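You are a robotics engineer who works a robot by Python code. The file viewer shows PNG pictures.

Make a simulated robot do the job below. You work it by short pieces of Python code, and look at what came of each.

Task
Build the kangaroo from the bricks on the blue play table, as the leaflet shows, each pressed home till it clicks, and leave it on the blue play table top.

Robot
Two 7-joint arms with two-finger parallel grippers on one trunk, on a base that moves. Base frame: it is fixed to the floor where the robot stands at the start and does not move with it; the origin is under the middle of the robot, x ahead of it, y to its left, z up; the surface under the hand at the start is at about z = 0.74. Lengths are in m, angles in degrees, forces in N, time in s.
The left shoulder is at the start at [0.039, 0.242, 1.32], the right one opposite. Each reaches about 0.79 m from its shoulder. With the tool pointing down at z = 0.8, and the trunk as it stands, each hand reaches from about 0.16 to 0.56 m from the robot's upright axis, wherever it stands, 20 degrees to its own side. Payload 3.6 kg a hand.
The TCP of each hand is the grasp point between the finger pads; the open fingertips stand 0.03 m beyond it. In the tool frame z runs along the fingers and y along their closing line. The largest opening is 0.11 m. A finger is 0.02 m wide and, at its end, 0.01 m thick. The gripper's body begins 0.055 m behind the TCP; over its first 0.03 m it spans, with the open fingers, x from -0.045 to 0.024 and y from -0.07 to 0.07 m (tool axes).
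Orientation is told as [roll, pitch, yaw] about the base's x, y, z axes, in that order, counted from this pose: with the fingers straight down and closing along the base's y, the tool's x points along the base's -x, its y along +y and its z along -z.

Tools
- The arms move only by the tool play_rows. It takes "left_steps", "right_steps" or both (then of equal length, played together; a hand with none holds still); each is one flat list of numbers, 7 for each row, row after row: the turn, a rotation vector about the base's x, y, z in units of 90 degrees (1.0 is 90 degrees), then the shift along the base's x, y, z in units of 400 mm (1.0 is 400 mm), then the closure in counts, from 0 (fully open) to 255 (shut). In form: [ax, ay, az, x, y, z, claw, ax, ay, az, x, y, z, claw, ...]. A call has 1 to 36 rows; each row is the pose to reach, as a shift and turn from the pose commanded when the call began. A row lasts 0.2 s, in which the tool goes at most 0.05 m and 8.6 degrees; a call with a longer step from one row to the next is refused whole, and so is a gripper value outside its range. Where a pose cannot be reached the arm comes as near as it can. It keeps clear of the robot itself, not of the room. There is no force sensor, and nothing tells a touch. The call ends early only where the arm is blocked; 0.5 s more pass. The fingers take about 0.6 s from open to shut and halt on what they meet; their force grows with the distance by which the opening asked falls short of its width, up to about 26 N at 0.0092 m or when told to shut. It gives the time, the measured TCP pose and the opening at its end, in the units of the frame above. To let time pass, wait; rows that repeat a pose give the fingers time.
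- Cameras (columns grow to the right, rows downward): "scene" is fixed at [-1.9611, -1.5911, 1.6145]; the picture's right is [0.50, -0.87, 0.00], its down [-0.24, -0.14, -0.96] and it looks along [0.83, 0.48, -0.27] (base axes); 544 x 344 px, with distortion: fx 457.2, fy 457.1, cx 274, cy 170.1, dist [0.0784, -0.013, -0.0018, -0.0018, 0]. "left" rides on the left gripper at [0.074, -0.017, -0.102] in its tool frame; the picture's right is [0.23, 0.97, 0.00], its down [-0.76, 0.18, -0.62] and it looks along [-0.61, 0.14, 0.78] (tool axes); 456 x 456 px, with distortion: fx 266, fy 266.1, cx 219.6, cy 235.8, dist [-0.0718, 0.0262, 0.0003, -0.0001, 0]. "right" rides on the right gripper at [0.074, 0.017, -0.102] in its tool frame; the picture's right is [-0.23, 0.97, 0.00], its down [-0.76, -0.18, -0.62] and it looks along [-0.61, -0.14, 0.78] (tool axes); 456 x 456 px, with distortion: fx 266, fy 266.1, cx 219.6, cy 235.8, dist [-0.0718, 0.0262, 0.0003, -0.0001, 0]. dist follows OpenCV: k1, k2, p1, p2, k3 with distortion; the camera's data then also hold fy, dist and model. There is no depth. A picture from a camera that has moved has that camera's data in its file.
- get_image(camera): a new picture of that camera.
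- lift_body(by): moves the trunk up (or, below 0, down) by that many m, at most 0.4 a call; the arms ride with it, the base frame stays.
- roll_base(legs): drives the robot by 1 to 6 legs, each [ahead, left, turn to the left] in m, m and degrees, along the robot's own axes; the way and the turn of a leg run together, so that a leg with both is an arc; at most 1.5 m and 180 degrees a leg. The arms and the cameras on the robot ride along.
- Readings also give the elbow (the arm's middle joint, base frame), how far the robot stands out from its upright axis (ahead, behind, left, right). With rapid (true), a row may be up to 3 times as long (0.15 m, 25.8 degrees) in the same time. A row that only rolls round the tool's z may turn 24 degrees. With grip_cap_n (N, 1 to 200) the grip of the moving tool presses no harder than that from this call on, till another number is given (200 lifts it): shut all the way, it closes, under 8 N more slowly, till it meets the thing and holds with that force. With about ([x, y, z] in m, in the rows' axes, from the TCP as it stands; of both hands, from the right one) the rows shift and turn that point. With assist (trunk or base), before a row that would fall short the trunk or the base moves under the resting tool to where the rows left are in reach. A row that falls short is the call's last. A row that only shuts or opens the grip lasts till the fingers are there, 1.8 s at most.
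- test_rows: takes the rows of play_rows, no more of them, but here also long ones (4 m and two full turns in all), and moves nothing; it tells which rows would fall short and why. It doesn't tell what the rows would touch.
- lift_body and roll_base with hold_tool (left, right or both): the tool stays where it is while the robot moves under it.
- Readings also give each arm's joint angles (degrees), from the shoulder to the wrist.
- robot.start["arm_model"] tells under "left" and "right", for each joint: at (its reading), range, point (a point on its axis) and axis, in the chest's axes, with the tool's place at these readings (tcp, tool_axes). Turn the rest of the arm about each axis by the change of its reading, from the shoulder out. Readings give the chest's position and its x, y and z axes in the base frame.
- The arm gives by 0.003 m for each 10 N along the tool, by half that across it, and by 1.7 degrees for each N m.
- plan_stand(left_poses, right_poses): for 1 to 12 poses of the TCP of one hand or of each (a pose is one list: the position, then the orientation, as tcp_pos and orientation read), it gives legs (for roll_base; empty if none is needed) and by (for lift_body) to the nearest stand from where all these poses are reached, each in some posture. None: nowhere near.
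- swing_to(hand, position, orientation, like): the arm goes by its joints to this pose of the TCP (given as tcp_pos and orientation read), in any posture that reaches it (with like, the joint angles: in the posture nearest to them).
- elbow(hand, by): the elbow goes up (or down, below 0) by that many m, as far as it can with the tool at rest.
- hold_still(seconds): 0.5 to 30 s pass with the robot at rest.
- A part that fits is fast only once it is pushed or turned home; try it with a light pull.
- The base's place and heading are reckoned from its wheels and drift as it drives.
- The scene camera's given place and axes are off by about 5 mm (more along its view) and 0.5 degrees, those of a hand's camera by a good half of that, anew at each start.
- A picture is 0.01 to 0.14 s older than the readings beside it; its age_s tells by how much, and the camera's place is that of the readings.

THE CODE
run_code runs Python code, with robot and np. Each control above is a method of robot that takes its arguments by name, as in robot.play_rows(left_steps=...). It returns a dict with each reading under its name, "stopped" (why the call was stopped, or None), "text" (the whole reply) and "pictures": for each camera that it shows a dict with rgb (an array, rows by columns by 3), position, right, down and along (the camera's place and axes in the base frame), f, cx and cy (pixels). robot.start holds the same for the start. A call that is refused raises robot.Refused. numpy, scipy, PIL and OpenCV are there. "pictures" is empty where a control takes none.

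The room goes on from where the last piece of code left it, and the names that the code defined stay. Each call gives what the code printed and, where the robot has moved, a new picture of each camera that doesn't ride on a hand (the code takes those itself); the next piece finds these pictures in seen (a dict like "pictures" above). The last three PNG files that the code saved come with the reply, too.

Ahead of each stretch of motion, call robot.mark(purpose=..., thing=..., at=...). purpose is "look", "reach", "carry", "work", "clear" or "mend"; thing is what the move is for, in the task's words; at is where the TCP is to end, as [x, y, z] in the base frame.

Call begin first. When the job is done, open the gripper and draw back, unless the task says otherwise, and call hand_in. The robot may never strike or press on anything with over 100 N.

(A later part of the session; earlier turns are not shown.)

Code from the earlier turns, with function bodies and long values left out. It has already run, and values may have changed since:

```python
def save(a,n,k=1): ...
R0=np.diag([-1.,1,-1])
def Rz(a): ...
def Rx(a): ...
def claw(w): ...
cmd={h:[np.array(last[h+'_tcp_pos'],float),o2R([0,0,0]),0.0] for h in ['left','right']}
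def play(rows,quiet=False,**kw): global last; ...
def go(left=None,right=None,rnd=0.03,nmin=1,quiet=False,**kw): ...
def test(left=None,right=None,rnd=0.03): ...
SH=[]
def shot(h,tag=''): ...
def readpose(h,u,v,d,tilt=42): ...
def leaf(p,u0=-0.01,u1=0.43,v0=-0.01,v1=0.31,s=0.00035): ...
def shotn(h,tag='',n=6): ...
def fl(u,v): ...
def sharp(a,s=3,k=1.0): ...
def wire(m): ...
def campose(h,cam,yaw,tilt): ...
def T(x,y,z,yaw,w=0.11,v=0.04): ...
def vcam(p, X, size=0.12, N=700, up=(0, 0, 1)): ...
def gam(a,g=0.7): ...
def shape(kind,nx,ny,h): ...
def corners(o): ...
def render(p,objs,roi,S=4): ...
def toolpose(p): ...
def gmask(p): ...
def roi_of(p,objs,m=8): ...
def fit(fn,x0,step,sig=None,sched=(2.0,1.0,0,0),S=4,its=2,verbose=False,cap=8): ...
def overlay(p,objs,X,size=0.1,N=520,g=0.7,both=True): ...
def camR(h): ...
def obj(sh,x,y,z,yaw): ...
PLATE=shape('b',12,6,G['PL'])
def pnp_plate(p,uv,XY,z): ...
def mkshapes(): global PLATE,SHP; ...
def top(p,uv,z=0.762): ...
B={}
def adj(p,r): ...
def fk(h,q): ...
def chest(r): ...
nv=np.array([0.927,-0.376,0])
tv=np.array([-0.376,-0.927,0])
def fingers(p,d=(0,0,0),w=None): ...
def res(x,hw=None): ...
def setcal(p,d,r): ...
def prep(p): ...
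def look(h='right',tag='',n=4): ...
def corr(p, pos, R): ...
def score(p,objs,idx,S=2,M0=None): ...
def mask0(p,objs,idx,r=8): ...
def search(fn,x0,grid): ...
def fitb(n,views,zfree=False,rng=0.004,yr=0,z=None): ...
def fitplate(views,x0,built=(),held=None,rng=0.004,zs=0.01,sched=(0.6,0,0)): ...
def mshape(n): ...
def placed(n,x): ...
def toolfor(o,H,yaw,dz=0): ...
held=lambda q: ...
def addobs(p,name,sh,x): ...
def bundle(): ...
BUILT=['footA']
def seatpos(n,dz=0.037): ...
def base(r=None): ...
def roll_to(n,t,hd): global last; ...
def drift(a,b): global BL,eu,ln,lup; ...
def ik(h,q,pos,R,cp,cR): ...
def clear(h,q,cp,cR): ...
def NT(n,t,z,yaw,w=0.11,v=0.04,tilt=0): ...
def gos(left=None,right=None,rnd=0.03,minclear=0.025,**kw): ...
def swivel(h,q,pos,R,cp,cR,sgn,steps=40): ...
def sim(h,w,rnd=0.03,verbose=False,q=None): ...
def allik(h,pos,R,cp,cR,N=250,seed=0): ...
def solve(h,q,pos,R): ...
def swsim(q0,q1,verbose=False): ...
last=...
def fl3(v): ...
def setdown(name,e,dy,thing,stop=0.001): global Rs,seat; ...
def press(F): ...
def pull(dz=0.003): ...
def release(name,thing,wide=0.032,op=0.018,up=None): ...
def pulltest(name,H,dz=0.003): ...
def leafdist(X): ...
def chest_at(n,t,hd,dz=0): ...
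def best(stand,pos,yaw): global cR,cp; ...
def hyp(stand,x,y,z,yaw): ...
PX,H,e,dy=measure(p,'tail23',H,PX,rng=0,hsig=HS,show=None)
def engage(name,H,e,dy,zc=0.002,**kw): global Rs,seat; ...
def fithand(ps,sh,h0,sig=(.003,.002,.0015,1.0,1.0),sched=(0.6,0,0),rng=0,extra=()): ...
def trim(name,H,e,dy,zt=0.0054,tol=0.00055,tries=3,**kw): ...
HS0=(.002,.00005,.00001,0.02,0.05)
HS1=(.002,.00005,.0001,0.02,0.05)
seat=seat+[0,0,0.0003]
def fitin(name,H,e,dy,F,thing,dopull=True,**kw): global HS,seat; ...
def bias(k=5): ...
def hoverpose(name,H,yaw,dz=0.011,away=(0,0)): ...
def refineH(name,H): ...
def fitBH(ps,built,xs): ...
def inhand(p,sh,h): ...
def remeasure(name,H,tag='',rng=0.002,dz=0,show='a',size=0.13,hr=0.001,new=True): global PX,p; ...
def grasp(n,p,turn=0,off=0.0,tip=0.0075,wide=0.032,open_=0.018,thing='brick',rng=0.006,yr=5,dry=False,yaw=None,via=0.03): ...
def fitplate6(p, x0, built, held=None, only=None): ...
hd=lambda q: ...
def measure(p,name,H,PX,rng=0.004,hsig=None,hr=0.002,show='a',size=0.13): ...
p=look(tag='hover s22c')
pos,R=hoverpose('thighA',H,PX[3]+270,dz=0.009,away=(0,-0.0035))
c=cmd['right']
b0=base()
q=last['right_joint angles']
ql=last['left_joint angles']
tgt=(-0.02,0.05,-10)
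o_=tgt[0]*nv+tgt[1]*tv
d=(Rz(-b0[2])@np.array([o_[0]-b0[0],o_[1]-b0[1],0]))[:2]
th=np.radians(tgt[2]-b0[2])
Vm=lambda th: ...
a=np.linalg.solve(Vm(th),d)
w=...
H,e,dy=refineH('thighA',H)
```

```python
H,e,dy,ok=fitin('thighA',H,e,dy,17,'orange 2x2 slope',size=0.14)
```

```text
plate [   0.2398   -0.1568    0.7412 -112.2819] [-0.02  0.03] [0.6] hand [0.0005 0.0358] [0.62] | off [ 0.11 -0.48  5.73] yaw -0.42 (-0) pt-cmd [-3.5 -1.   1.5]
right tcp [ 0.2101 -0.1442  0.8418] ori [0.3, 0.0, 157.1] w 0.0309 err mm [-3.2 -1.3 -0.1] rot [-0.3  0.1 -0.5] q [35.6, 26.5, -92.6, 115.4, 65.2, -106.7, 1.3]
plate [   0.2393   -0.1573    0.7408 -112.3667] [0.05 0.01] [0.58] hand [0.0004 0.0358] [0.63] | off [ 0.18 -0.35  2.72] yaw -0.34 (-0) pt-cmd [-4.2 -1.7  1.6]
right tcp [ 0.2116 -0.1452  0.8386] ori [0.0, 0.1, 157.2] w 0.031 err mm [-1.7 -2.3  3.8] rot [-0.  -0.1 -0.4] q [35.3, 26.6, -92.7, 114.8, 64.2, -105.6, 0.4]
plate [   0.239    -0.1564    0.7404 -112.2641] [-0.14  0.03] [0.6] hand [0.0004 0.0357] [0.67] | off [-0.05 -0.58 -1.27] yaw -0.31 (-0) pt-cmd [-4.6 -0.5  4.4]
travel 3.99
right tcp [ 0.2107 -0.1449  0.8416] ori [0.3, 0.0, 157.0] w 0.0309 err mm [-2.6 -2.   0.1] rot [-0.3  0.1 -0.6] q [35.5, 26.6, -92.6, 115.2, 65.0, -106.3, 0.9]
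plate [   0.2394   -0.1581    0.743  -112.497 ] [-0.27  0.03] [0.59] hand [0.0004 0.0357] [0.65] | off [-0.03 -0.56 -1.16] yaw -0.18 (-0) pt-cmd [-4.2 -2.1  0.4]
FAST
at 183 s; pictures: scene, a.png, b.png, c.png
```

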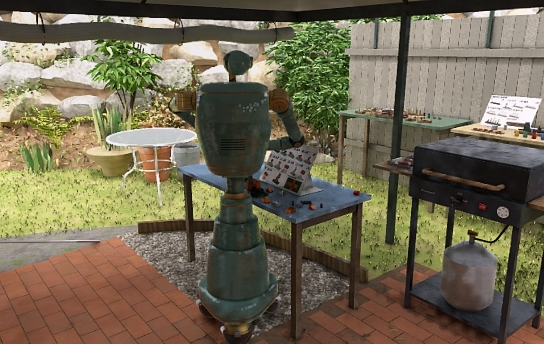

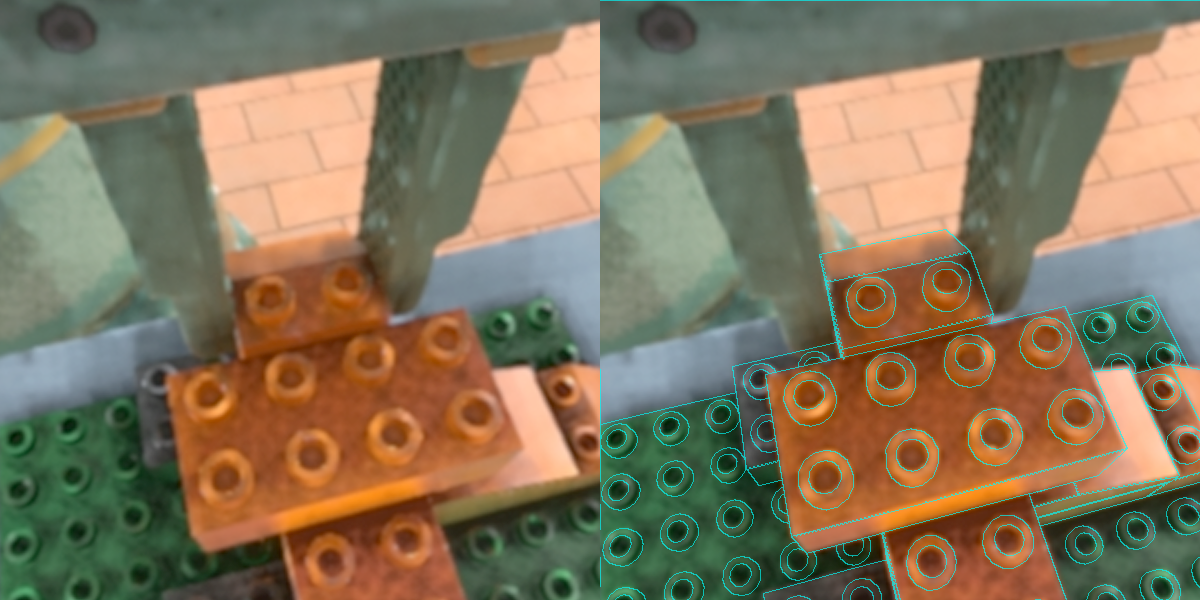

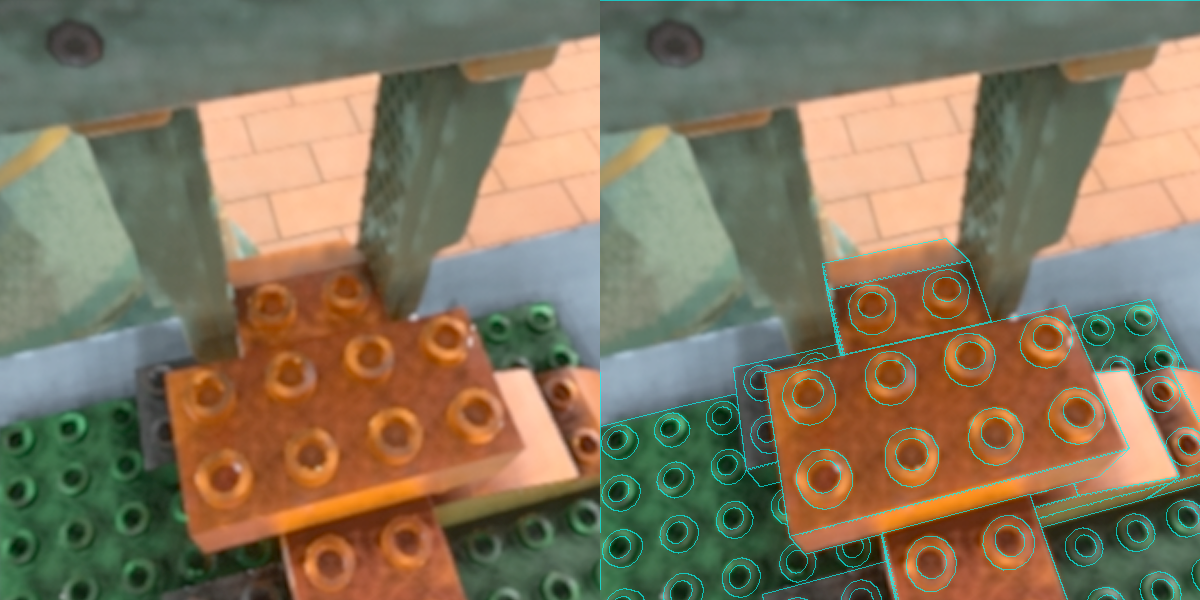

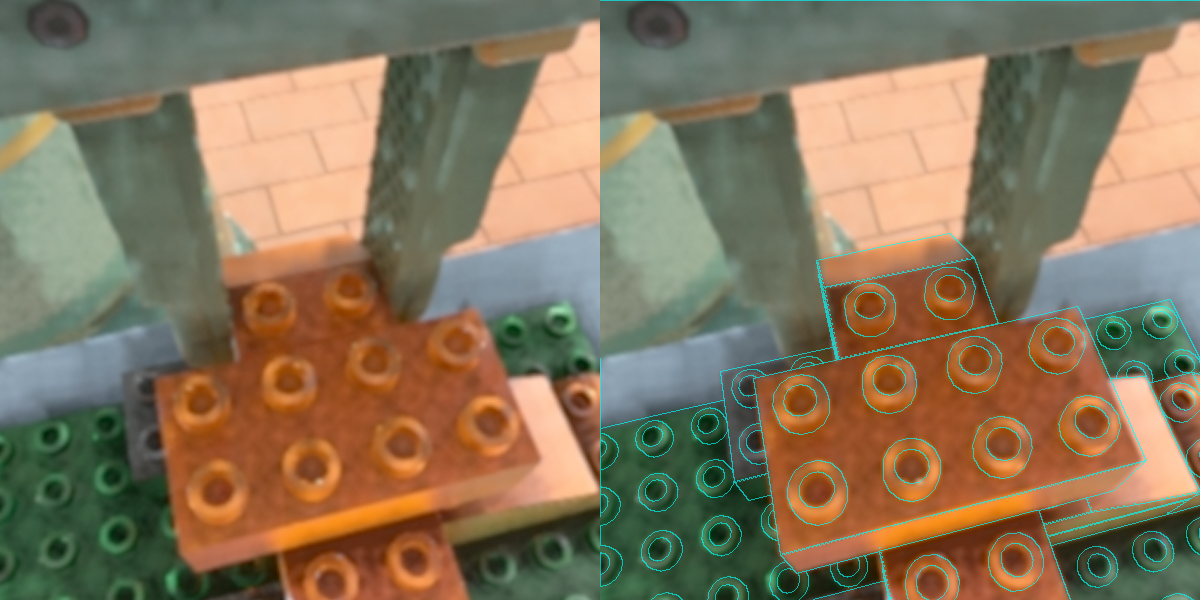

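```python
release('thighA','orange 2x2 slope',op=0.014)
def refineH(name,H):
    g=[q for q in SH if q['tag'].startswith('grip')][-1]; sh=mshape(name)[0]; sg=(.003,.00005,.003,0.02,0.05)
    a=fithand([g],sh,H,sig=sg)[0]; b=fithand([p],sh,H,sig=sg,extra=[obj(PLATE,*PX)]+[placed(m,PX) for m in BUILT])[0]
    z=0.5*H[2]+0.1*(g['pt'][2]-0.7412)+0.2*(a[2]-0.0003)+0.2*b[2]
    print('H z: planned %.1f, reading %.1f, grip picture %.1f, hover picture %.1f -> %.1f'%tuple(1e3*np.array([H[2],g['pt'][2]-0.7412,a[2],b[2],z])))
    H=np.array(H); H[0]-=(z-H[2])*0.6; H[2]=z
    return remeasure(name,H,new=False,rng=0,show=None,hr=0)
cp,cR=chest(last); o=B['s22l']; c=cmd['right']; print(o)
hv=T(o[1],o[2],0.84,o[4]+180,0.056); hv[0]=hv[0]-bias()
w=[[c[0]+[0,0,0.042],c[1],c[2]],NT(0.32,0.08,0.885,125,0.05),[hv[0]+[0,0,0.025],hv[1],hv[2]],hv]
sim('right',w+[T(o[1],o[2],0.775,o[4]+180,0.06)],0.018)
robot.mark(purpose='reach',thing='orange 2x2 slope',at=fl3([o[1],o[2],0.775]))
gos(right=w,rnd=0.018)
p=look(tag='hover s22l')
H=grasp('s22l',p,turn=180,tip=0.0045,off=0.0,thing='orange 2x2 slope')
pos,R=hoverpose('thighB',H,PX[3]+270,dz=0.009,away=(0,0.0035)); c=cmd['right']
w=[[c[0]+[0,0,0.06],Rz(10)@c[1],255],[pos+[0,0,0.028]+nv*0.025,Rz(-12)@R,255],[pos+[0,0,0.02],R,255],[pos,R,255,0.02]]
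sim('right',w,0.015)
robot.mark(purpose='carry',thing='orange 2x2 slope',at=fl3(pos-[0,0,0.009]))
gos(right=w,rnd=0.015)
HS=HS0; H,e,dy=remeasure('thighB',H,'hover',rng=0.004,size=0.15,show='c'); H,e,dy=refineH('thighB',H)
```

```text
['s22', np.float64(0.30677125188542925), np.float64(-0.23311273034587604), np.float64(0.741), np.float64(-98.43983429334968)]
min clearance arm,wrist,hand [0.064 0.092 0.038] end [0.07  0.092 0.039] elbow [ 0.348 -0.493  1.087] q [ 23.  44. -78. 107.  53. -83.  45.]
right tcp [ 0.3071 -0.2332  0.8394] ori [0.4, 0.1, 81.5] w 0.056 err mm [-3.2 -2.2 -0.6] rot [-0.   0.4 -0.1] q [26.6, 48.4, -76.7, 120.2, 62.5, -94.5, 52.2]
s22l [  0.3082  -0.2345   0.741  -97.1967] [0.51] free z 0.7412
right tcp [ 0.3075 -0.2366  0.7749] ori [0.2, -0.1, 82.5] w 0.0311 err mm [-3.4 -3.4  0.4] rot [ 0.1  0.2 -0.3] q [23.0, 44.0, -78.1, 107.1, 53.6, -82.6, 43.6]
in hand [-4.000000e-04  4.000000e-04  3.490000e-02 -3.483000e-01 -1.799543e+02] [0.6]
min clearance arm,wrist,hand [0.066 0.094 0.035] end [0.066 0.176 0.124] elbow [ 0.387 -0.428  1.098] q [ 39.  36. -89. 117.  67. -99. -11.]
right tcp [ 0.2733 -0.169   0.8466] ori [0.1, -0.2, 157.5] w 0.0311 err mm [-2.6 -1.5 -1. ] rot [-0.   0.2 -0.2] q [38.1, 36.4, -88.7, 117.0, 66.8, -99.8, -9.9]
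plate [   0.2394   -0.1587    0.7408 -112.7462] [0.01 0.04] [0.62] hand [-0.0004  0.0349] [0.53] | off [-1.78  1.95  8.23] yaw 0.23 (0) pt-cmd [-3.9 -2.5  0.6]
H z: planned 34.9, reading 34.4, grip picture 34.8, hover picture 34.3 -> 34.7
plate [   0.2394   -0.1587    0.7408 -112.7552] [0.02 0.03] [0.62] hand [-0.0002  0.0347] [0.53] | off [-1.76  2.1   8.49] yaw 0.23 (0) pt-cmd [-3.9 -2.5  0.6]
at 193 s; pictures: scene, a.png, b.png, c.png
```

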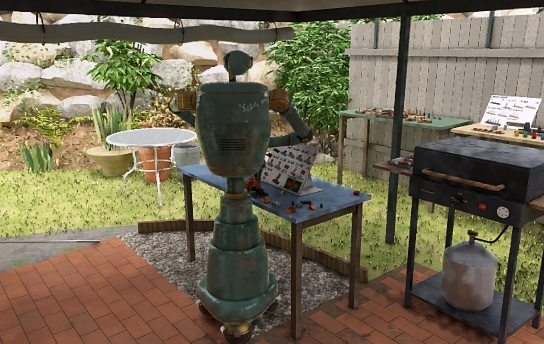

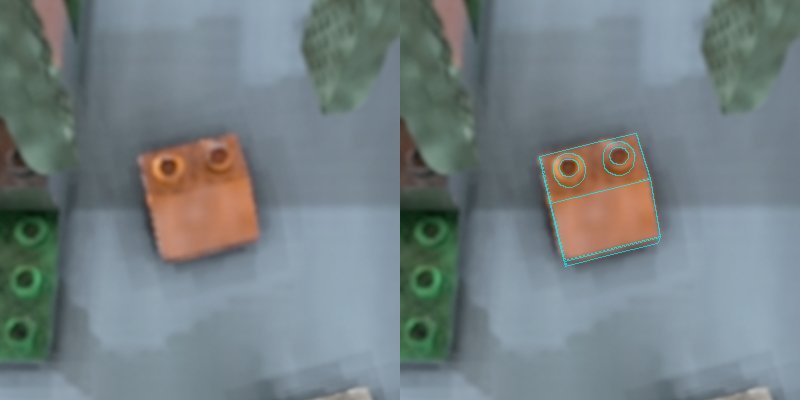

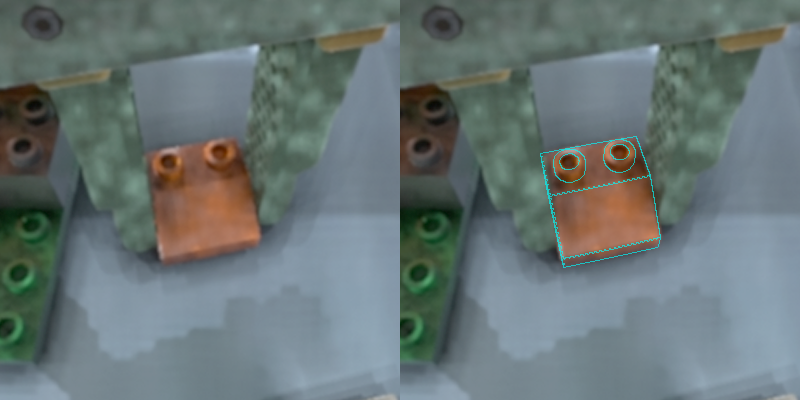

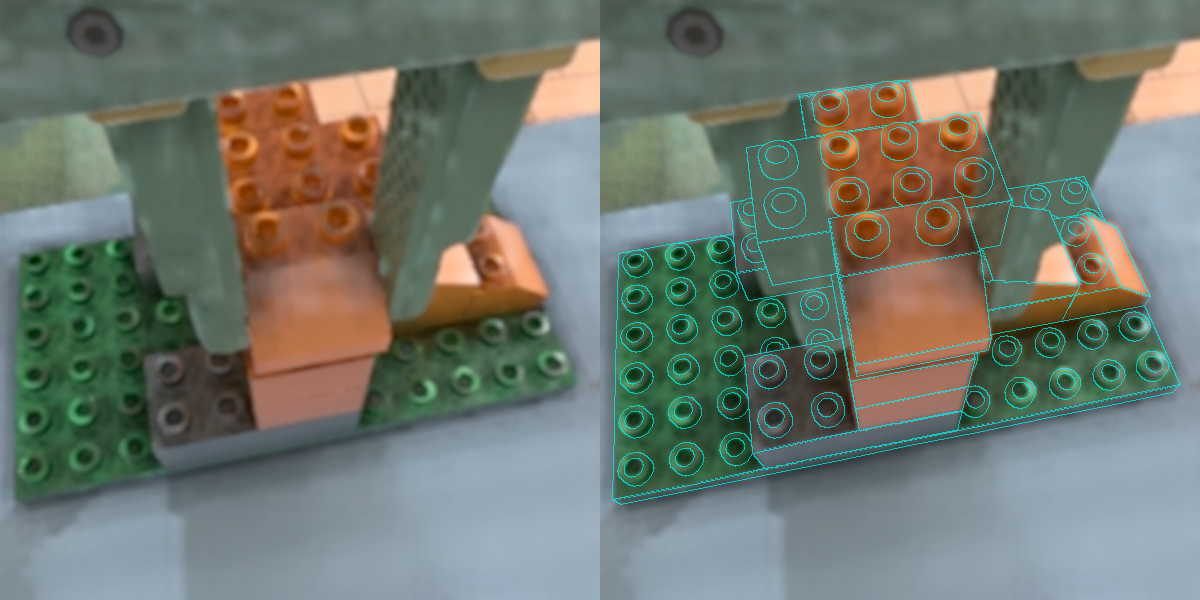

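```python
H,e,dy,ok=fitin('thighB',H,e,dy,17,'orange 2x2 slope',size=0.14)
```

```text
plate [   0.2392   -0.1591    0.7405 -112.6418] [-0.07  0.02] [0.6] hand [-0.0002  0.0347] [0.49] | off [0.11 0.96 6.19] yaw 0.17 (0) pt-cmd [-3.5 -3.3  1.1]
plate [   0.239    -0.1584    0.7415 -112.6428] [-0.02 -0.05] [0.58] hand [-0.0001  0.0347] [0.48] | off [-0.08  0.05  5.4 ] yaw -0.37 (-0) pt-cmd [-3.9 -2.5  2.1]
right tcp [ 0.2704 -0.1692  0.8423] ori [0.2, -0.3, 157.0] w 0.0311 err mm [-2.5 -1.3  1.8] rot [-0.1  0.4 -0.3] q [37.4, 36.1, -88.8, 116.3, 65.9, -99.2, -9.9]
plate [   0.239    -0.1573    0.7411 -112.5342] [-0.18  0.04] [0.59] hand [-0.0002  0.0347] [0.5] | off [ 0.14 -0.04  3.67] yaw -0.35 (-0) pt-cmd [-3.9 -1.4  3.2]
right tcp [ 0.2708 -0.17    0.8374] ori [0.0, -0.2, 157.0] w 0.0311 err mm [-2.1 -2.1  4. ] rot [ 0.1  0.2 -0.3] q [37.1, 35.9, -88.9, 115.6, 65.1, -98.5, -10.3]
plate [   0.2383   -0.1583    0.7402 -112.6778] [-0.05  0.01] [0.61] hand [-0.0002  0.0347] [0.54] | off [-0.09 -0.2  -0.11] yaw -0.23 (-0) pt-cmd [-4.8 -2.3  5.6]
travel 3.78
right tcp [ 0.2707 -0.1696  0.8406] ori [0.2, -0.2, 156.9] w 0.0311 err mm [-2.2 -1.7 -0.6] rot [-0.1  0.3 -0.4] q [37.4, 36.0, -88.9, 116.1, 65.7, -99.1, -9.8]
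plate [   0.2395   -0.158     0.7444 -112.9542] [-0.13  0.29] [0.62] hand [-0.0003  0.0347] [0.57] | off [ 0.05 -0.32 -0.2 ] yaw 0.01 (0) pt-cmd [-3.7 -2.2  1.9]
FAST
at 196 s; pictures: scene, a.png, b.png, c.png
```

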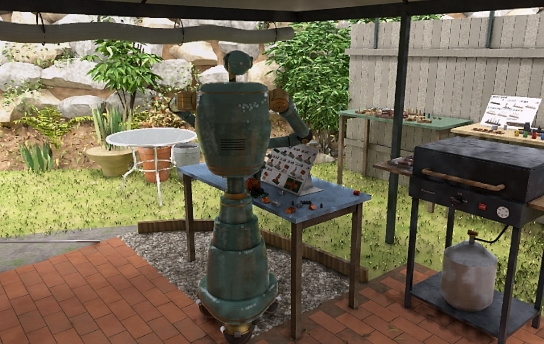

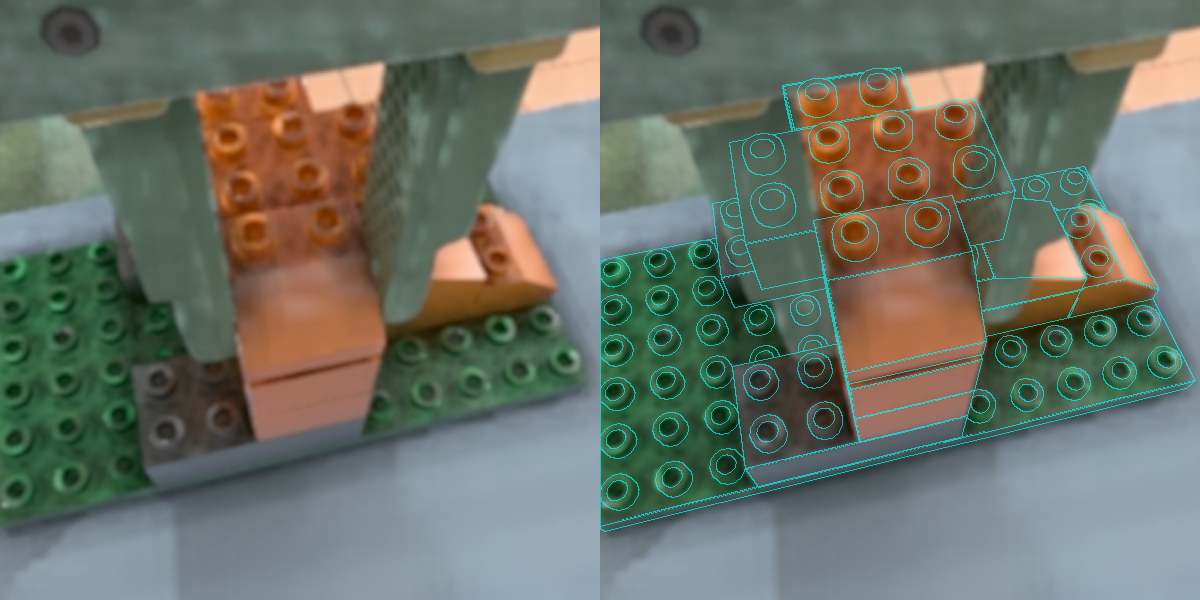

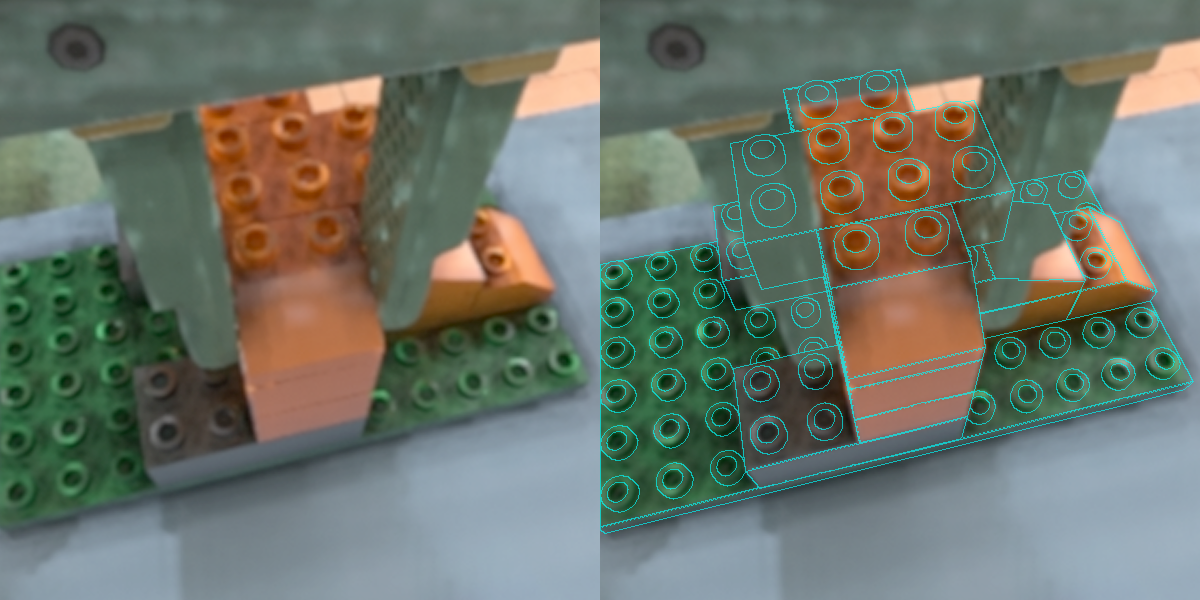

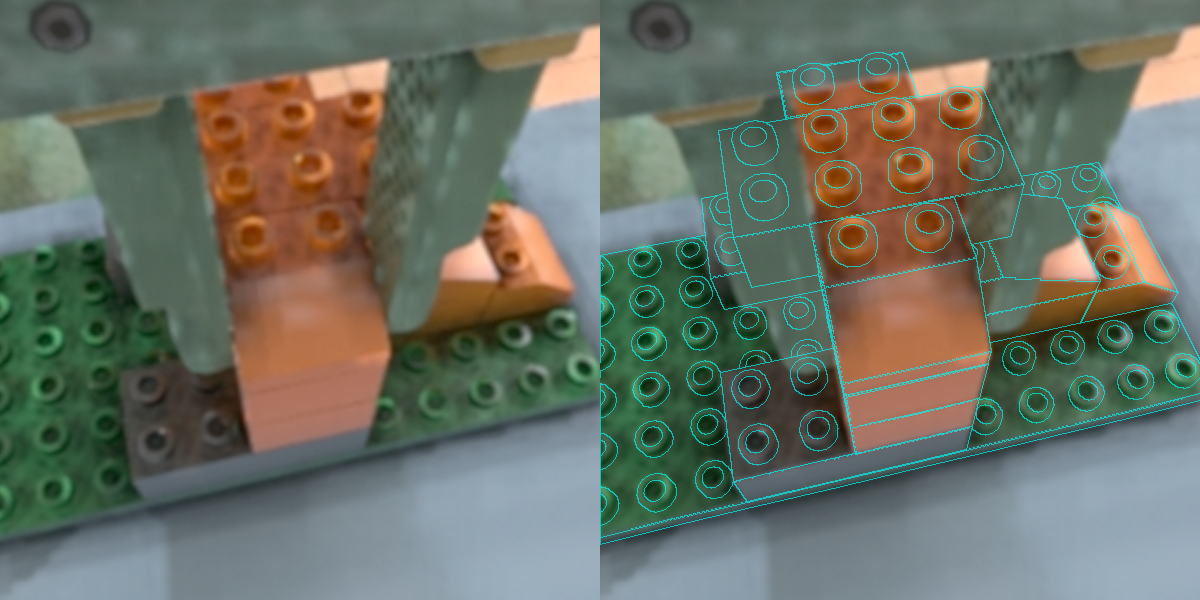

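```python
release('thighB','orange 2x2 slope',op=0.014)
c=cmd['right']; LP3=campose('left',[0.193,0.238,0.962],-75,55)
gos(left=[LP3],right=[[c[0]+[0,0,0.04],c[1],c[2]],[c[0]+[0.005,-0.005,0.065],Rz(125)@R0,claw(0.056)]],rnd=0.015)
robot.mark(purpose='reach',thing='light grey 2x3 brick',at=[0.118,-0.385,0.778])
roll_to(-0.02,0.05,-10)
p=look(tag='standD'); PXold=PX.copy(); x,s,rr=fitplate([p],PX,BUILT,rng=0.008); print(PX,x,rr); PX=x; drift(PXold,PX)
pl=look('left','standD')
save(overlay(p,[obj(PLATE,*x)]+[placed(m,x) for m in BUILT],x[:3]+[0,0,0.04],0.22,600),'a'); save(pl['rgb'][::-1,::-1],'b',1.6)
```

```text
left tcp [0.2266 0.1149 0.9673] ori [17.4, -53.1, -96.7] w 0.1099 err mm [ 0.8 -0.3  1.6] rot [-0.1  0.3 -0.1] q [87.6, 45.3, -129.4, 96.9, -30.7, 46.4, 39.0]
right tcp [ 0.2757 -0.1756  0.9038] ori [0.2, 0.0, 124.5] w 0.0559 err mm [-2.2 -2.7  1.3] rot [-0.1  0.2 -0.5] q [39.8, 39.2, -84.0, 127.2, 76.6, -111.3, 29.9]
leg [-0.00821572  0.16866038] -43.1
clock: 202.1
left_tcp_pos: [0.3382, 0.0436, 0.9663]
left_orientation: [17.2, -53.1, -139.2]
left_width: 0.1099
left_joint angles: [87.6, 45.4, -129.5, 96.9, -30.8, 46.5, 38.9]
left_elbow: [0.302, 0.3599, 1.2742]
right_tcp_pos: [0.1769, -0.2019, 0.9027]
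right_orientation: [0.1, -0.1, 82.1]
right_width: 0.0559
right_joint angles: [39.8, 39.1, -84.0, 127.1, 76.5, -111.3, 29.9]
right_elbow: [0.0868, -0.4805, 1.1057]
trunk travel left (down, up): [-0.43, 0.333]
robot x, y, heading: [-0.0416, -0.0358, -9.2]
stands out: [0.467, 0.299, 0.527, 0.479]
chest position: [-0.0189, -0.0392, 1.3161]
chest axes: [[0.9853, -0.1612, -0.0565], [0.1614, 0.9869, -0.0002], [0.0558, -0.0089, 0.9984]]
left tcp [0.3382 0.0436 0.9663] ori [17.2, -53.1, -139.2] w 0.1099 err mm [ 4.2 -3.1  0.6] rot [ 0.2  0.3 -0.5] q [87.6, 45.4, -129.5, 96.9, -30.8, 46.5, 38.9]
right tcp [ 0.1769 -0.2019  0.9027] ori [0.1, -0.1, 82.1] w 0.0559 err mm [-1.8 -0.4  0.2] rot [ 0.1  0.1 -0.6] q [39.8, 39.1, -84.0, 127.1, 76.5, -111.3, 29.9]
n,t [-0.0251024  0.0488282]
[   0.23831617   -0.15827983    0.74020118 -112.67777443] [   0.24012946   -0.15260324    0.73950701 -112.35852247] [0.69]
at 202 s; pictures: scene, a.png, b.png
```

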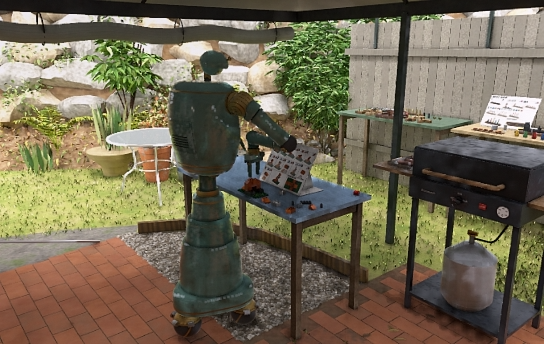

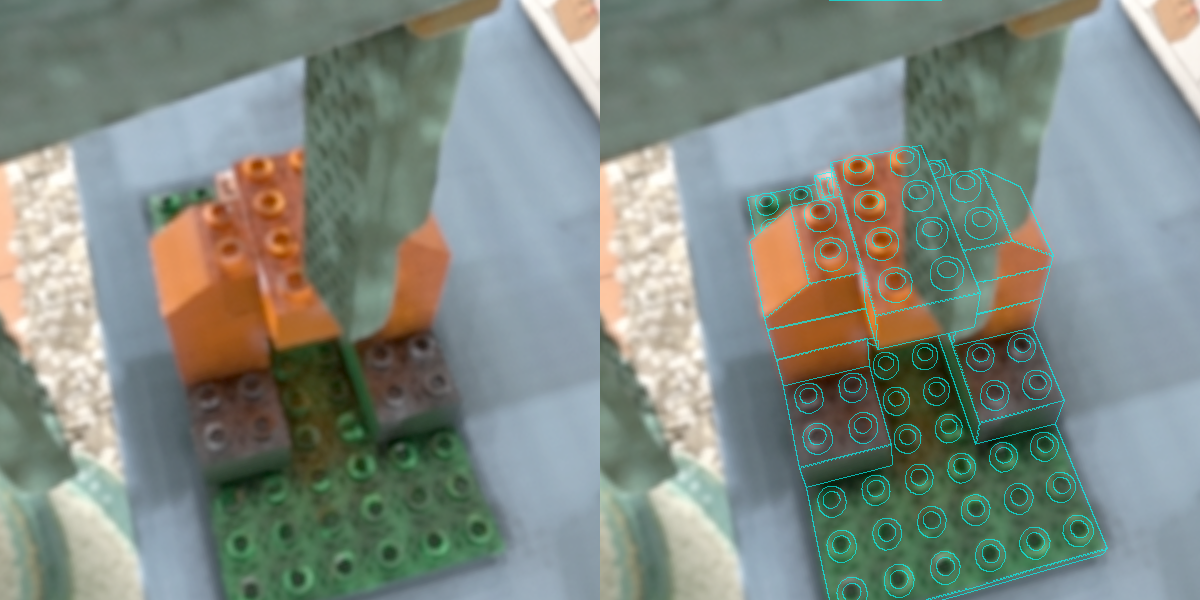

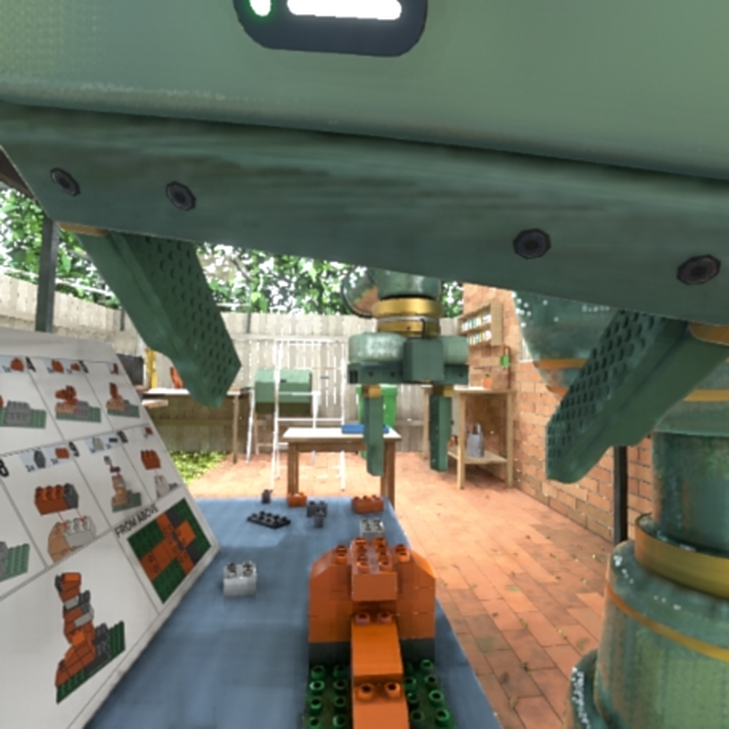

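```python
cp,cR=chest(last); o=B['lg23']; print(o)
hv=T(o[1],o[2],0.84,o[4],0.056); hv[0]=hv[0]-bias()
w=[NT(0.25,0.24,0.885,72,0.056),hv]
sim('right',w+[T(o[1],o[2],0.778,o[4],0.06)],0.03)
robot.mark(purpose='reach',thing='light grey 2x3 brick',at=fl3([o[1],o[2],0.778]))
gos(right=w,rnd=0.03)
p=look(tag='hover lg23')
H=grasp('lg23',p,tip=0.007,off=0.0075,thing='light grey 2x3 brick')
pos,R=hoverpose('belly',H,PX[3]+180,dz=0.009); c=cmd['right']
w=[[c[0]+[0,0,0.06],c[1],255],[pos+[0,0,0.025]+tv*0.06,R,255],[pos+[0,0,0.022],R,255],[pos,R,255,0.02]]
sim('right',w,0.02)
robot.mark(purpose='carry',thing='light grey 2x3 brick',at=fl3(pos-[0,0,0.009]))
gos(right=w,rnd=0.02)
HS=HS0; H,e,dy=remeasure('belly',H,'hover',rng=0.004,size=0.15,show='c'); H,e,dy=refineH('belly',H)
```

```text
['23', np.float64(0.1209956061977557), np.float64(-0.3797409085002915), np.float64(0.7410000000000001), np.float64(68.0896651204508)]
min clearance arm,wrist,hand [0.237 0.191 0.147] end [0.237 0.191 0.147] elbow [-0.02  -0.55   1.156] q [ 23.  62. -82. 109.  51. -64.   4.]
right tcp [ 0.1242 -0.3791  0.8395] ori [0.3, -0.3, 67.8] w 0.0559 err mm [-0.5 -1.8 -0.5] rot [ 0.4  0.2 -0.3] q [26.5, 69.2, -80.1, 121.9, 58.1, -71.4, 7.5]
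lg23 [ 0.1234 -0.3806  0.741  69.2291] [0.52] free z 0.7411
right tcp [ 0.1259 -0.374   0.778 ] ori [0.1, 0.1, 68.9] w 0.0306 err mm [-1.2 -1.7  1. ] rot [-0.1  0.1 -0.3] q [23.4, 60.8, -81.3, 109.1, 52.2, -65.2, 3.7]
in hand [ 0.0082  0.0006  0.0374 -0.3584 -0.0641] [0.7]
min clearance arm,wrist,hand [0.238 0.192 0.146] end [0.263 0.216 0.154] elbow [ 0.117 -0.427  1.087] q [  40.   27.  -81.  109.   75. -108.   36.]
right tcp [ 0.237  -0.1669  0.8677] ori [0.1, 0.0, 67.3] w 0.0304 err mm [-1.4 -2.  -0.8] rot [ 0.   0.1 -0.3] q [40.8, 27.9, -81.9, 109.5, 75.2, -107.1, 36.5]
plate [   0.2411   -0.1517    0.7405 -112.394 ] [-0.07  0.03] [0.61] hand [0.0088 0.0374] [0.56] | off [-0.39  1.86  7.75] yaw -0.16 (180) pt-cmd [-0.6 -1.4  0.8]
H z: planned 37.4, reading 37.6, grip picture 38.1, hover picture 37.9 -> 37.6
plate [   0.2411   -0.1518    0.7406 -112.3736] [-0.04  0.06] [0.55] hand [0.0088 0.0376] [0.56] | off [-0.49  1.86  7.54] yaw -0.20 (180) pt-cmd [-0.6 -1.4  0.8]
at 208 s; pictures: scene, a.png, b.png, c.png
```

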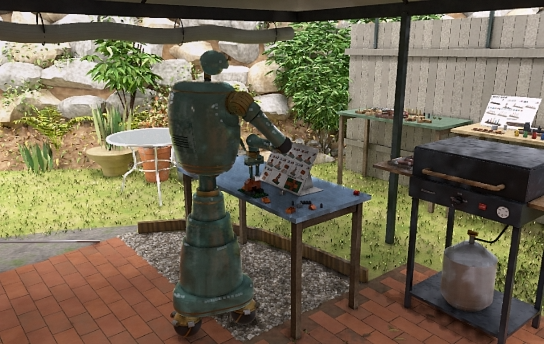

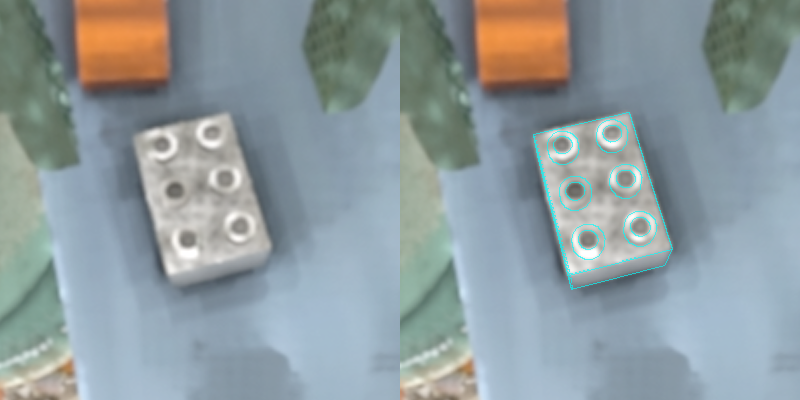

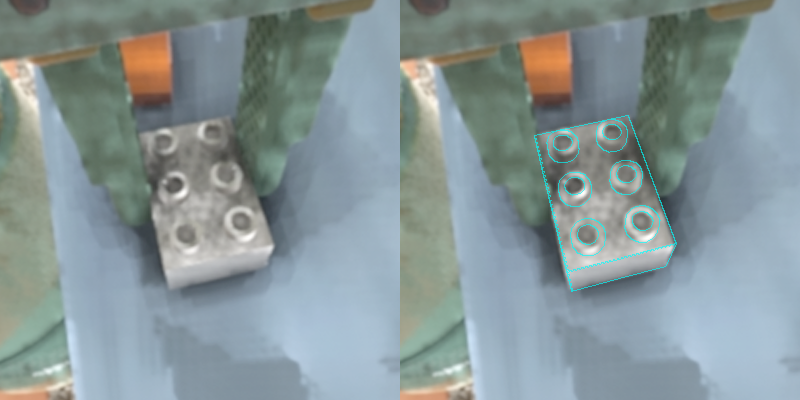

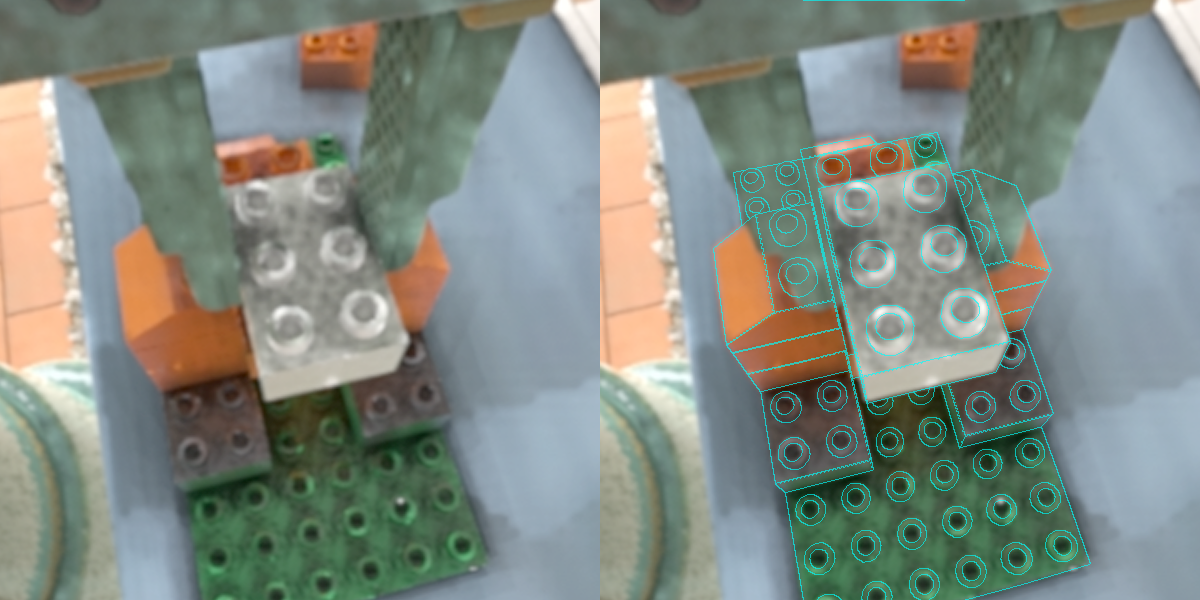

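```python
H,e,dy,ok=fitin('belly',H,e,dy,16,'light grey 2x3 brick',size=0.14)
```

```text
plate [   0.24     -0.1523    0.7399 -112.3521] [ 0.15 -0.05] [0.54] hand [0.0088 0.0376] [0.54] | off [-0.85  0.69  6.06] yaw -0.18 (180) pt-cmd [-1.1 -1.4  0.8]
plate [   0.2393   -0.1521    0.7413 -112.4124] [-0.06  0.01] [0.53] hand [0.0088 0.0376] [0.54] | off [0.18 0.52 5.84] yaw -0.18 (180) pt-cmd [-1.6 -1.7  2.6]
right tcp [ 0.2352 -0.1655  0.865 ] ori [0.0, 0.1, 67.4] w 0.0304 err mm [-0.6 -0.7  2.9] rot [-0.1  0.  -0.6] q [40.4, 27.9, -82.1, 109.3, 74.4, -106.7, 36.2]
plate [   0.24     -0.1532    0.7417 -112.3305] [-0.16  0.17] [0.53] hand [0.0088 0.0376] [0.58] | off [0.25 0.7  4.66] yaw -0.16 (180) pt-cmd [-0.5 -3.   5.5]
NOT ALIGNED
at 210 s; pictures: scene, a.png
```

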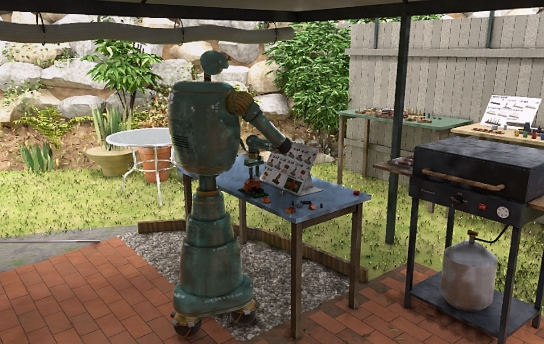

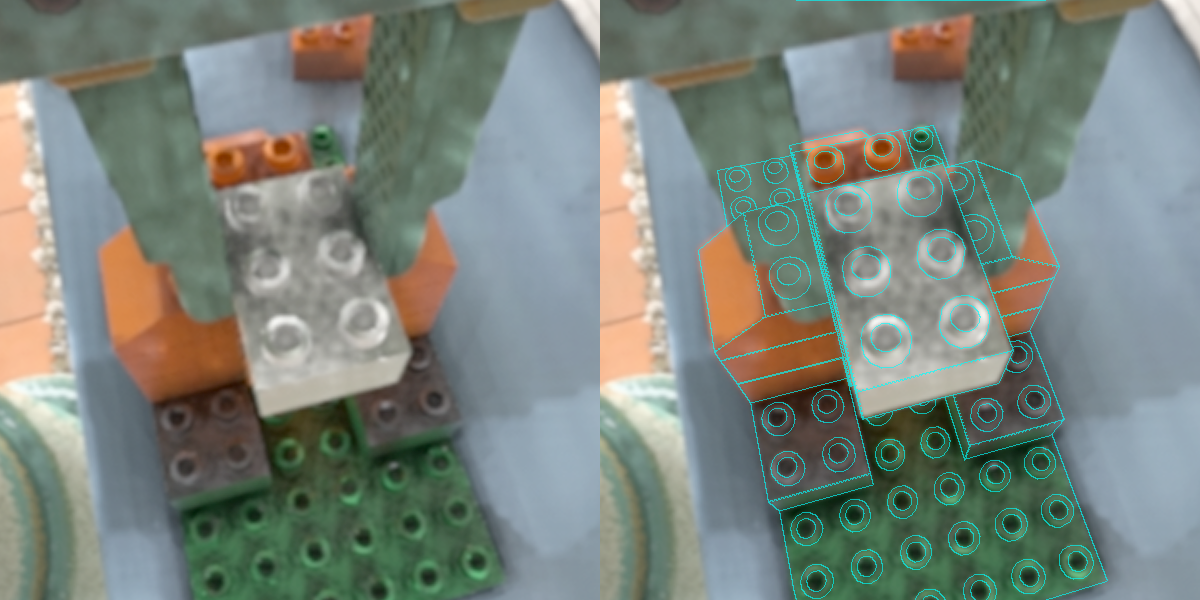

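```python
def slide(name,H,e,dy,g=1.2,**kw):
    global seat
    seat=seat-np.array([e[0],e[1],0])*g
    go(right=[[seat+[0,0,0.0032],Rs,255,0.002]],nmin=3)
    return remeasure(name,H,'slide',**kw)
H,e,dy=slide('belly',H,e,dy,size=0.14)
```

```text
right tcp [ 0.2347 -0.1656  0.864 ] ori [0.0, 0.1, 67.4] w 0.0304 err mm [-0.4 -1.3  0.7] rot [-0.1  0.  -0.6] q [40.3, 27.8, -82.2, 109.3, 74.3, -106.6, 36.4]
plate [   0.2389   -0.1512    0.7409 -112.5028] [-0.13  0.04] [0.54] hand [0.0088 0.0376] [0.56] | off [ 0.55 -0.02  4.2 ] yaw -0.03 (180) pt-cmd [-1.8 -1.7  3. ]
at 211 s; pictures: scene, a.png
```

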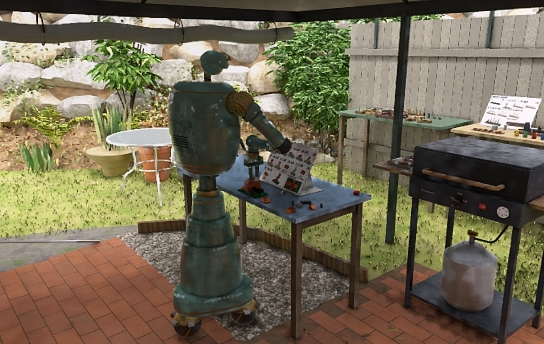

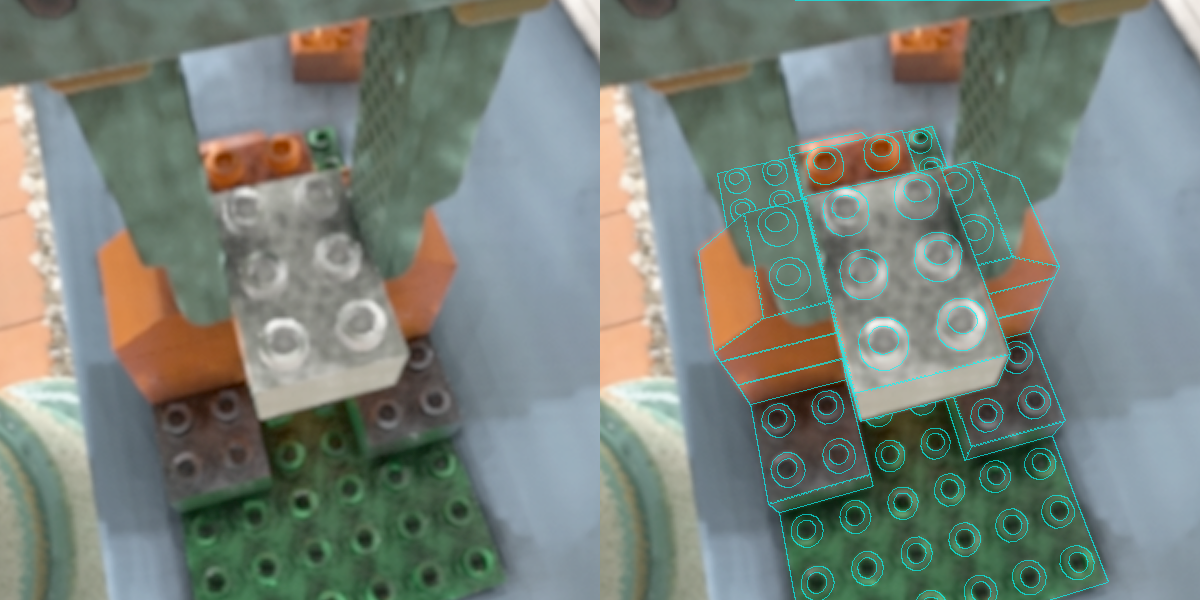

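```python
def finish(name,H,e,F,dopull=True,**kw):
    global HS,seat
    HS=HS1; e0=e[2]; seat=seat+[0,0,min(max(e0-0.0035,-0.0005),0.0008)]*np.ones(3)*[0,0,1]
    s0=seat.copy()
    press(F); H,e,dy=remeasure(name,H,'press',show='b',**kw); print('travel %.2f'%((e0-e[2])*1e3))
    if e[2]>0.0007 and e0-e[2]<0.0027: print('NOT HOME'); return H,e,dy,False
    if not dopull: return H,e,dy,True
    H,e2=pulltest(name,H)
    ok=e2[2]-e[2]<0.0005; print('FAST' if ok else 'CAME OFF')
    return H,e2,dy,ok
H,e,dy,ok=finish('belly',H,e,15,size=0.14)
```

```text
right tcp [ 0.2337 -0.1651  0.8616] ori [-0.1, 0.2, 67.4] w 0.0304 err mm [-1.4 -0.8  5.3] rot [-0.2 -0.  -0.6] q [40.1, 27.5, -82.3, 108.5, 73.7, -106.1, 35.8]
plate [   0.2384   -0.1506    0.741  -112.514 ] [-0.13  0.08] [0.54] hand [0.0087 0.0377] [0.55] | off [0.47 0.09 0.32] yaw 0.02 (-180) pt-cmd [-2.1 -1.   6.4]
travel 3.88
right tcp [ 0.2338 -0.1668  0.863 ] ori [0.1, 0.1, 67.3] w 0.0304 err mm [-1.3 -2.5 -0.8] rot [-0.1  0.1 -0.7] q [40.2, 27.9, -82.2, 109.3, 74.1, -106.4, 36.2]
plate [   0.2387   -0.1511    0.7435 -112.5021] [-0.02  0.22] [0.53] hand [0.0087 0.0378] [0.55] | off [0.49 0.09 0.33] yaw 0.02 (-180) pt-cmd [-1.9 -1.7  1.5]
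FAST
at 213 s; pictures: scene, b.png, c.png
```

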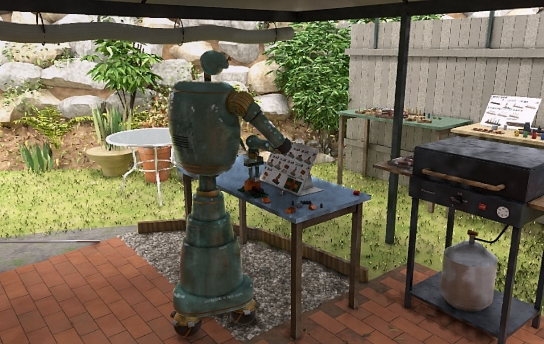

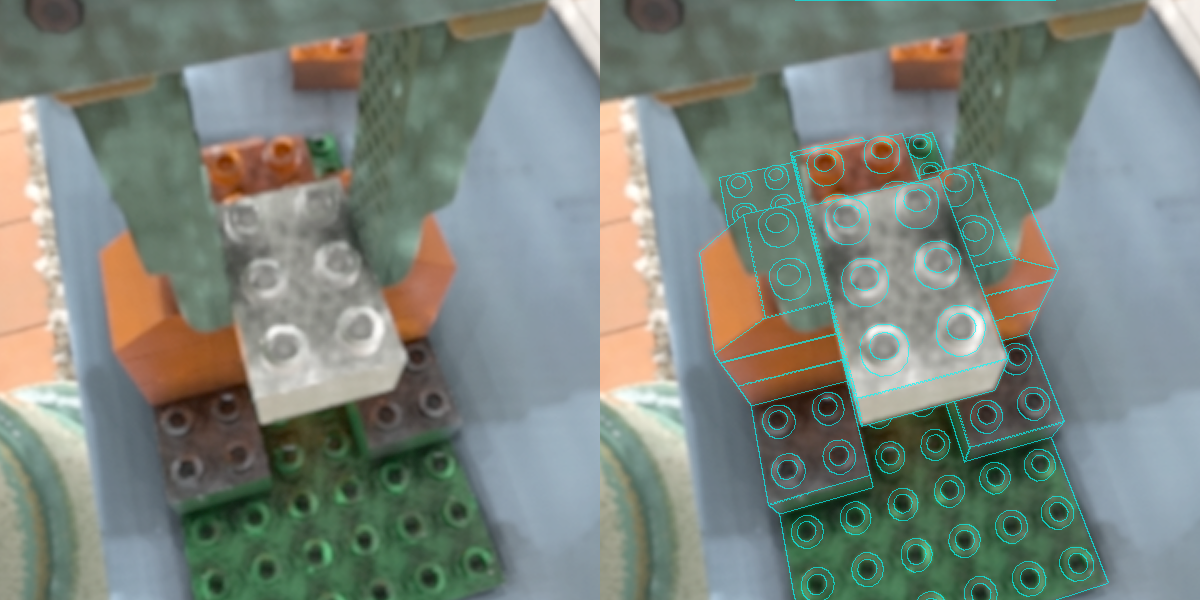

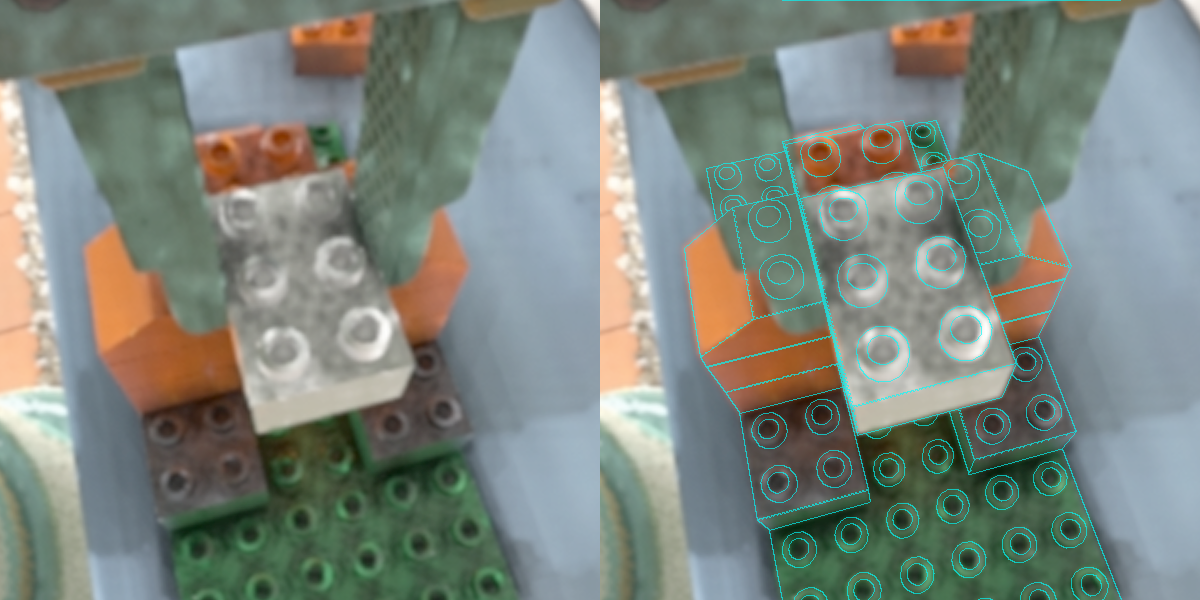

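```python
release('belly','light grey 2x3 brick',op=0.014)
cp,cR=chest(last); o=B['s22a']; c=cmd['right']; print(o)
hv=T(o[1],o[2],0.84,o[4]+180,0.05); hv[0]=hv[0]-bias()
w=[[c[0]+[0,0,0.035],c[1],c[2]],NT(0.30,0.16,0.895,70,0.05),hv]
sim('right',w+[T(o[1],o[2],0.778,o[4]+180,0.06)],0.02)
robot.mark(purpose='reach',thing='orange 2x2 slope',at=fl3([o[1],o[2],0.778]))
gos(right=w,rnd=0.02)
p=look(tag='hover s22a'); hov_s22a=p
for n in('g12','r2','r1','plate24'):
    x,s,rr=fitb(n,[p],rng=0.006,yr=0 if n[0]=='r' else 5); print(n,x.round(4),rr)
    if rr and rr[0]<0.7: B[n][1:]=list(x)
print(grasp('s22a',p,turn=180,tip=0.007,off=0.001,dry=True)[0]); save(p['rgb'][::-1,::-1],'b',1.6)
```

```text
['s22', np.float64(0.1645237977858384), np.float64(-0.5823814018162222), np.float64(0.7410000000000001), np.float64(-99.40414876688588)]
min clearance arm,wrist,hand [0.208 0.163 0.104] end [0.221 0.192 0.147] elbow [-0.019 -0.568  1.192] q [ 27.  69. -74.  78.  86. -47. -64.]
right tcp [ 0.1641 -0.5827  0.8397] ori [0.0, 0.1, 80.0] w 0.0507 err mm [-1.6 -1.7 -0.3] rot [-0.1  0.  -0.6] q [29.6, 77.9, -72.3, 91.1, 87.9, -53.5, -57.4]
g12 [ 0.1585 -0.5136  0.741  65.6164] [0.57]
r2 [ 0.2167 -0.6168  0.741  -0.4934] [0.57]
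r1 [ 0.1736 -0.4637  0.741  -0.4934] [0.5]
plate24 [  0.2361  -0.5117   0.741  -61.8318] [0.54]
s22a [  0.1714  -0.5854   0.741  -98.0343] [0.49] free z 0.7404
[ 0.17235138 -0.58216112  0.777     ]
at 217 s; pictures: scene, a.png, b.png
```

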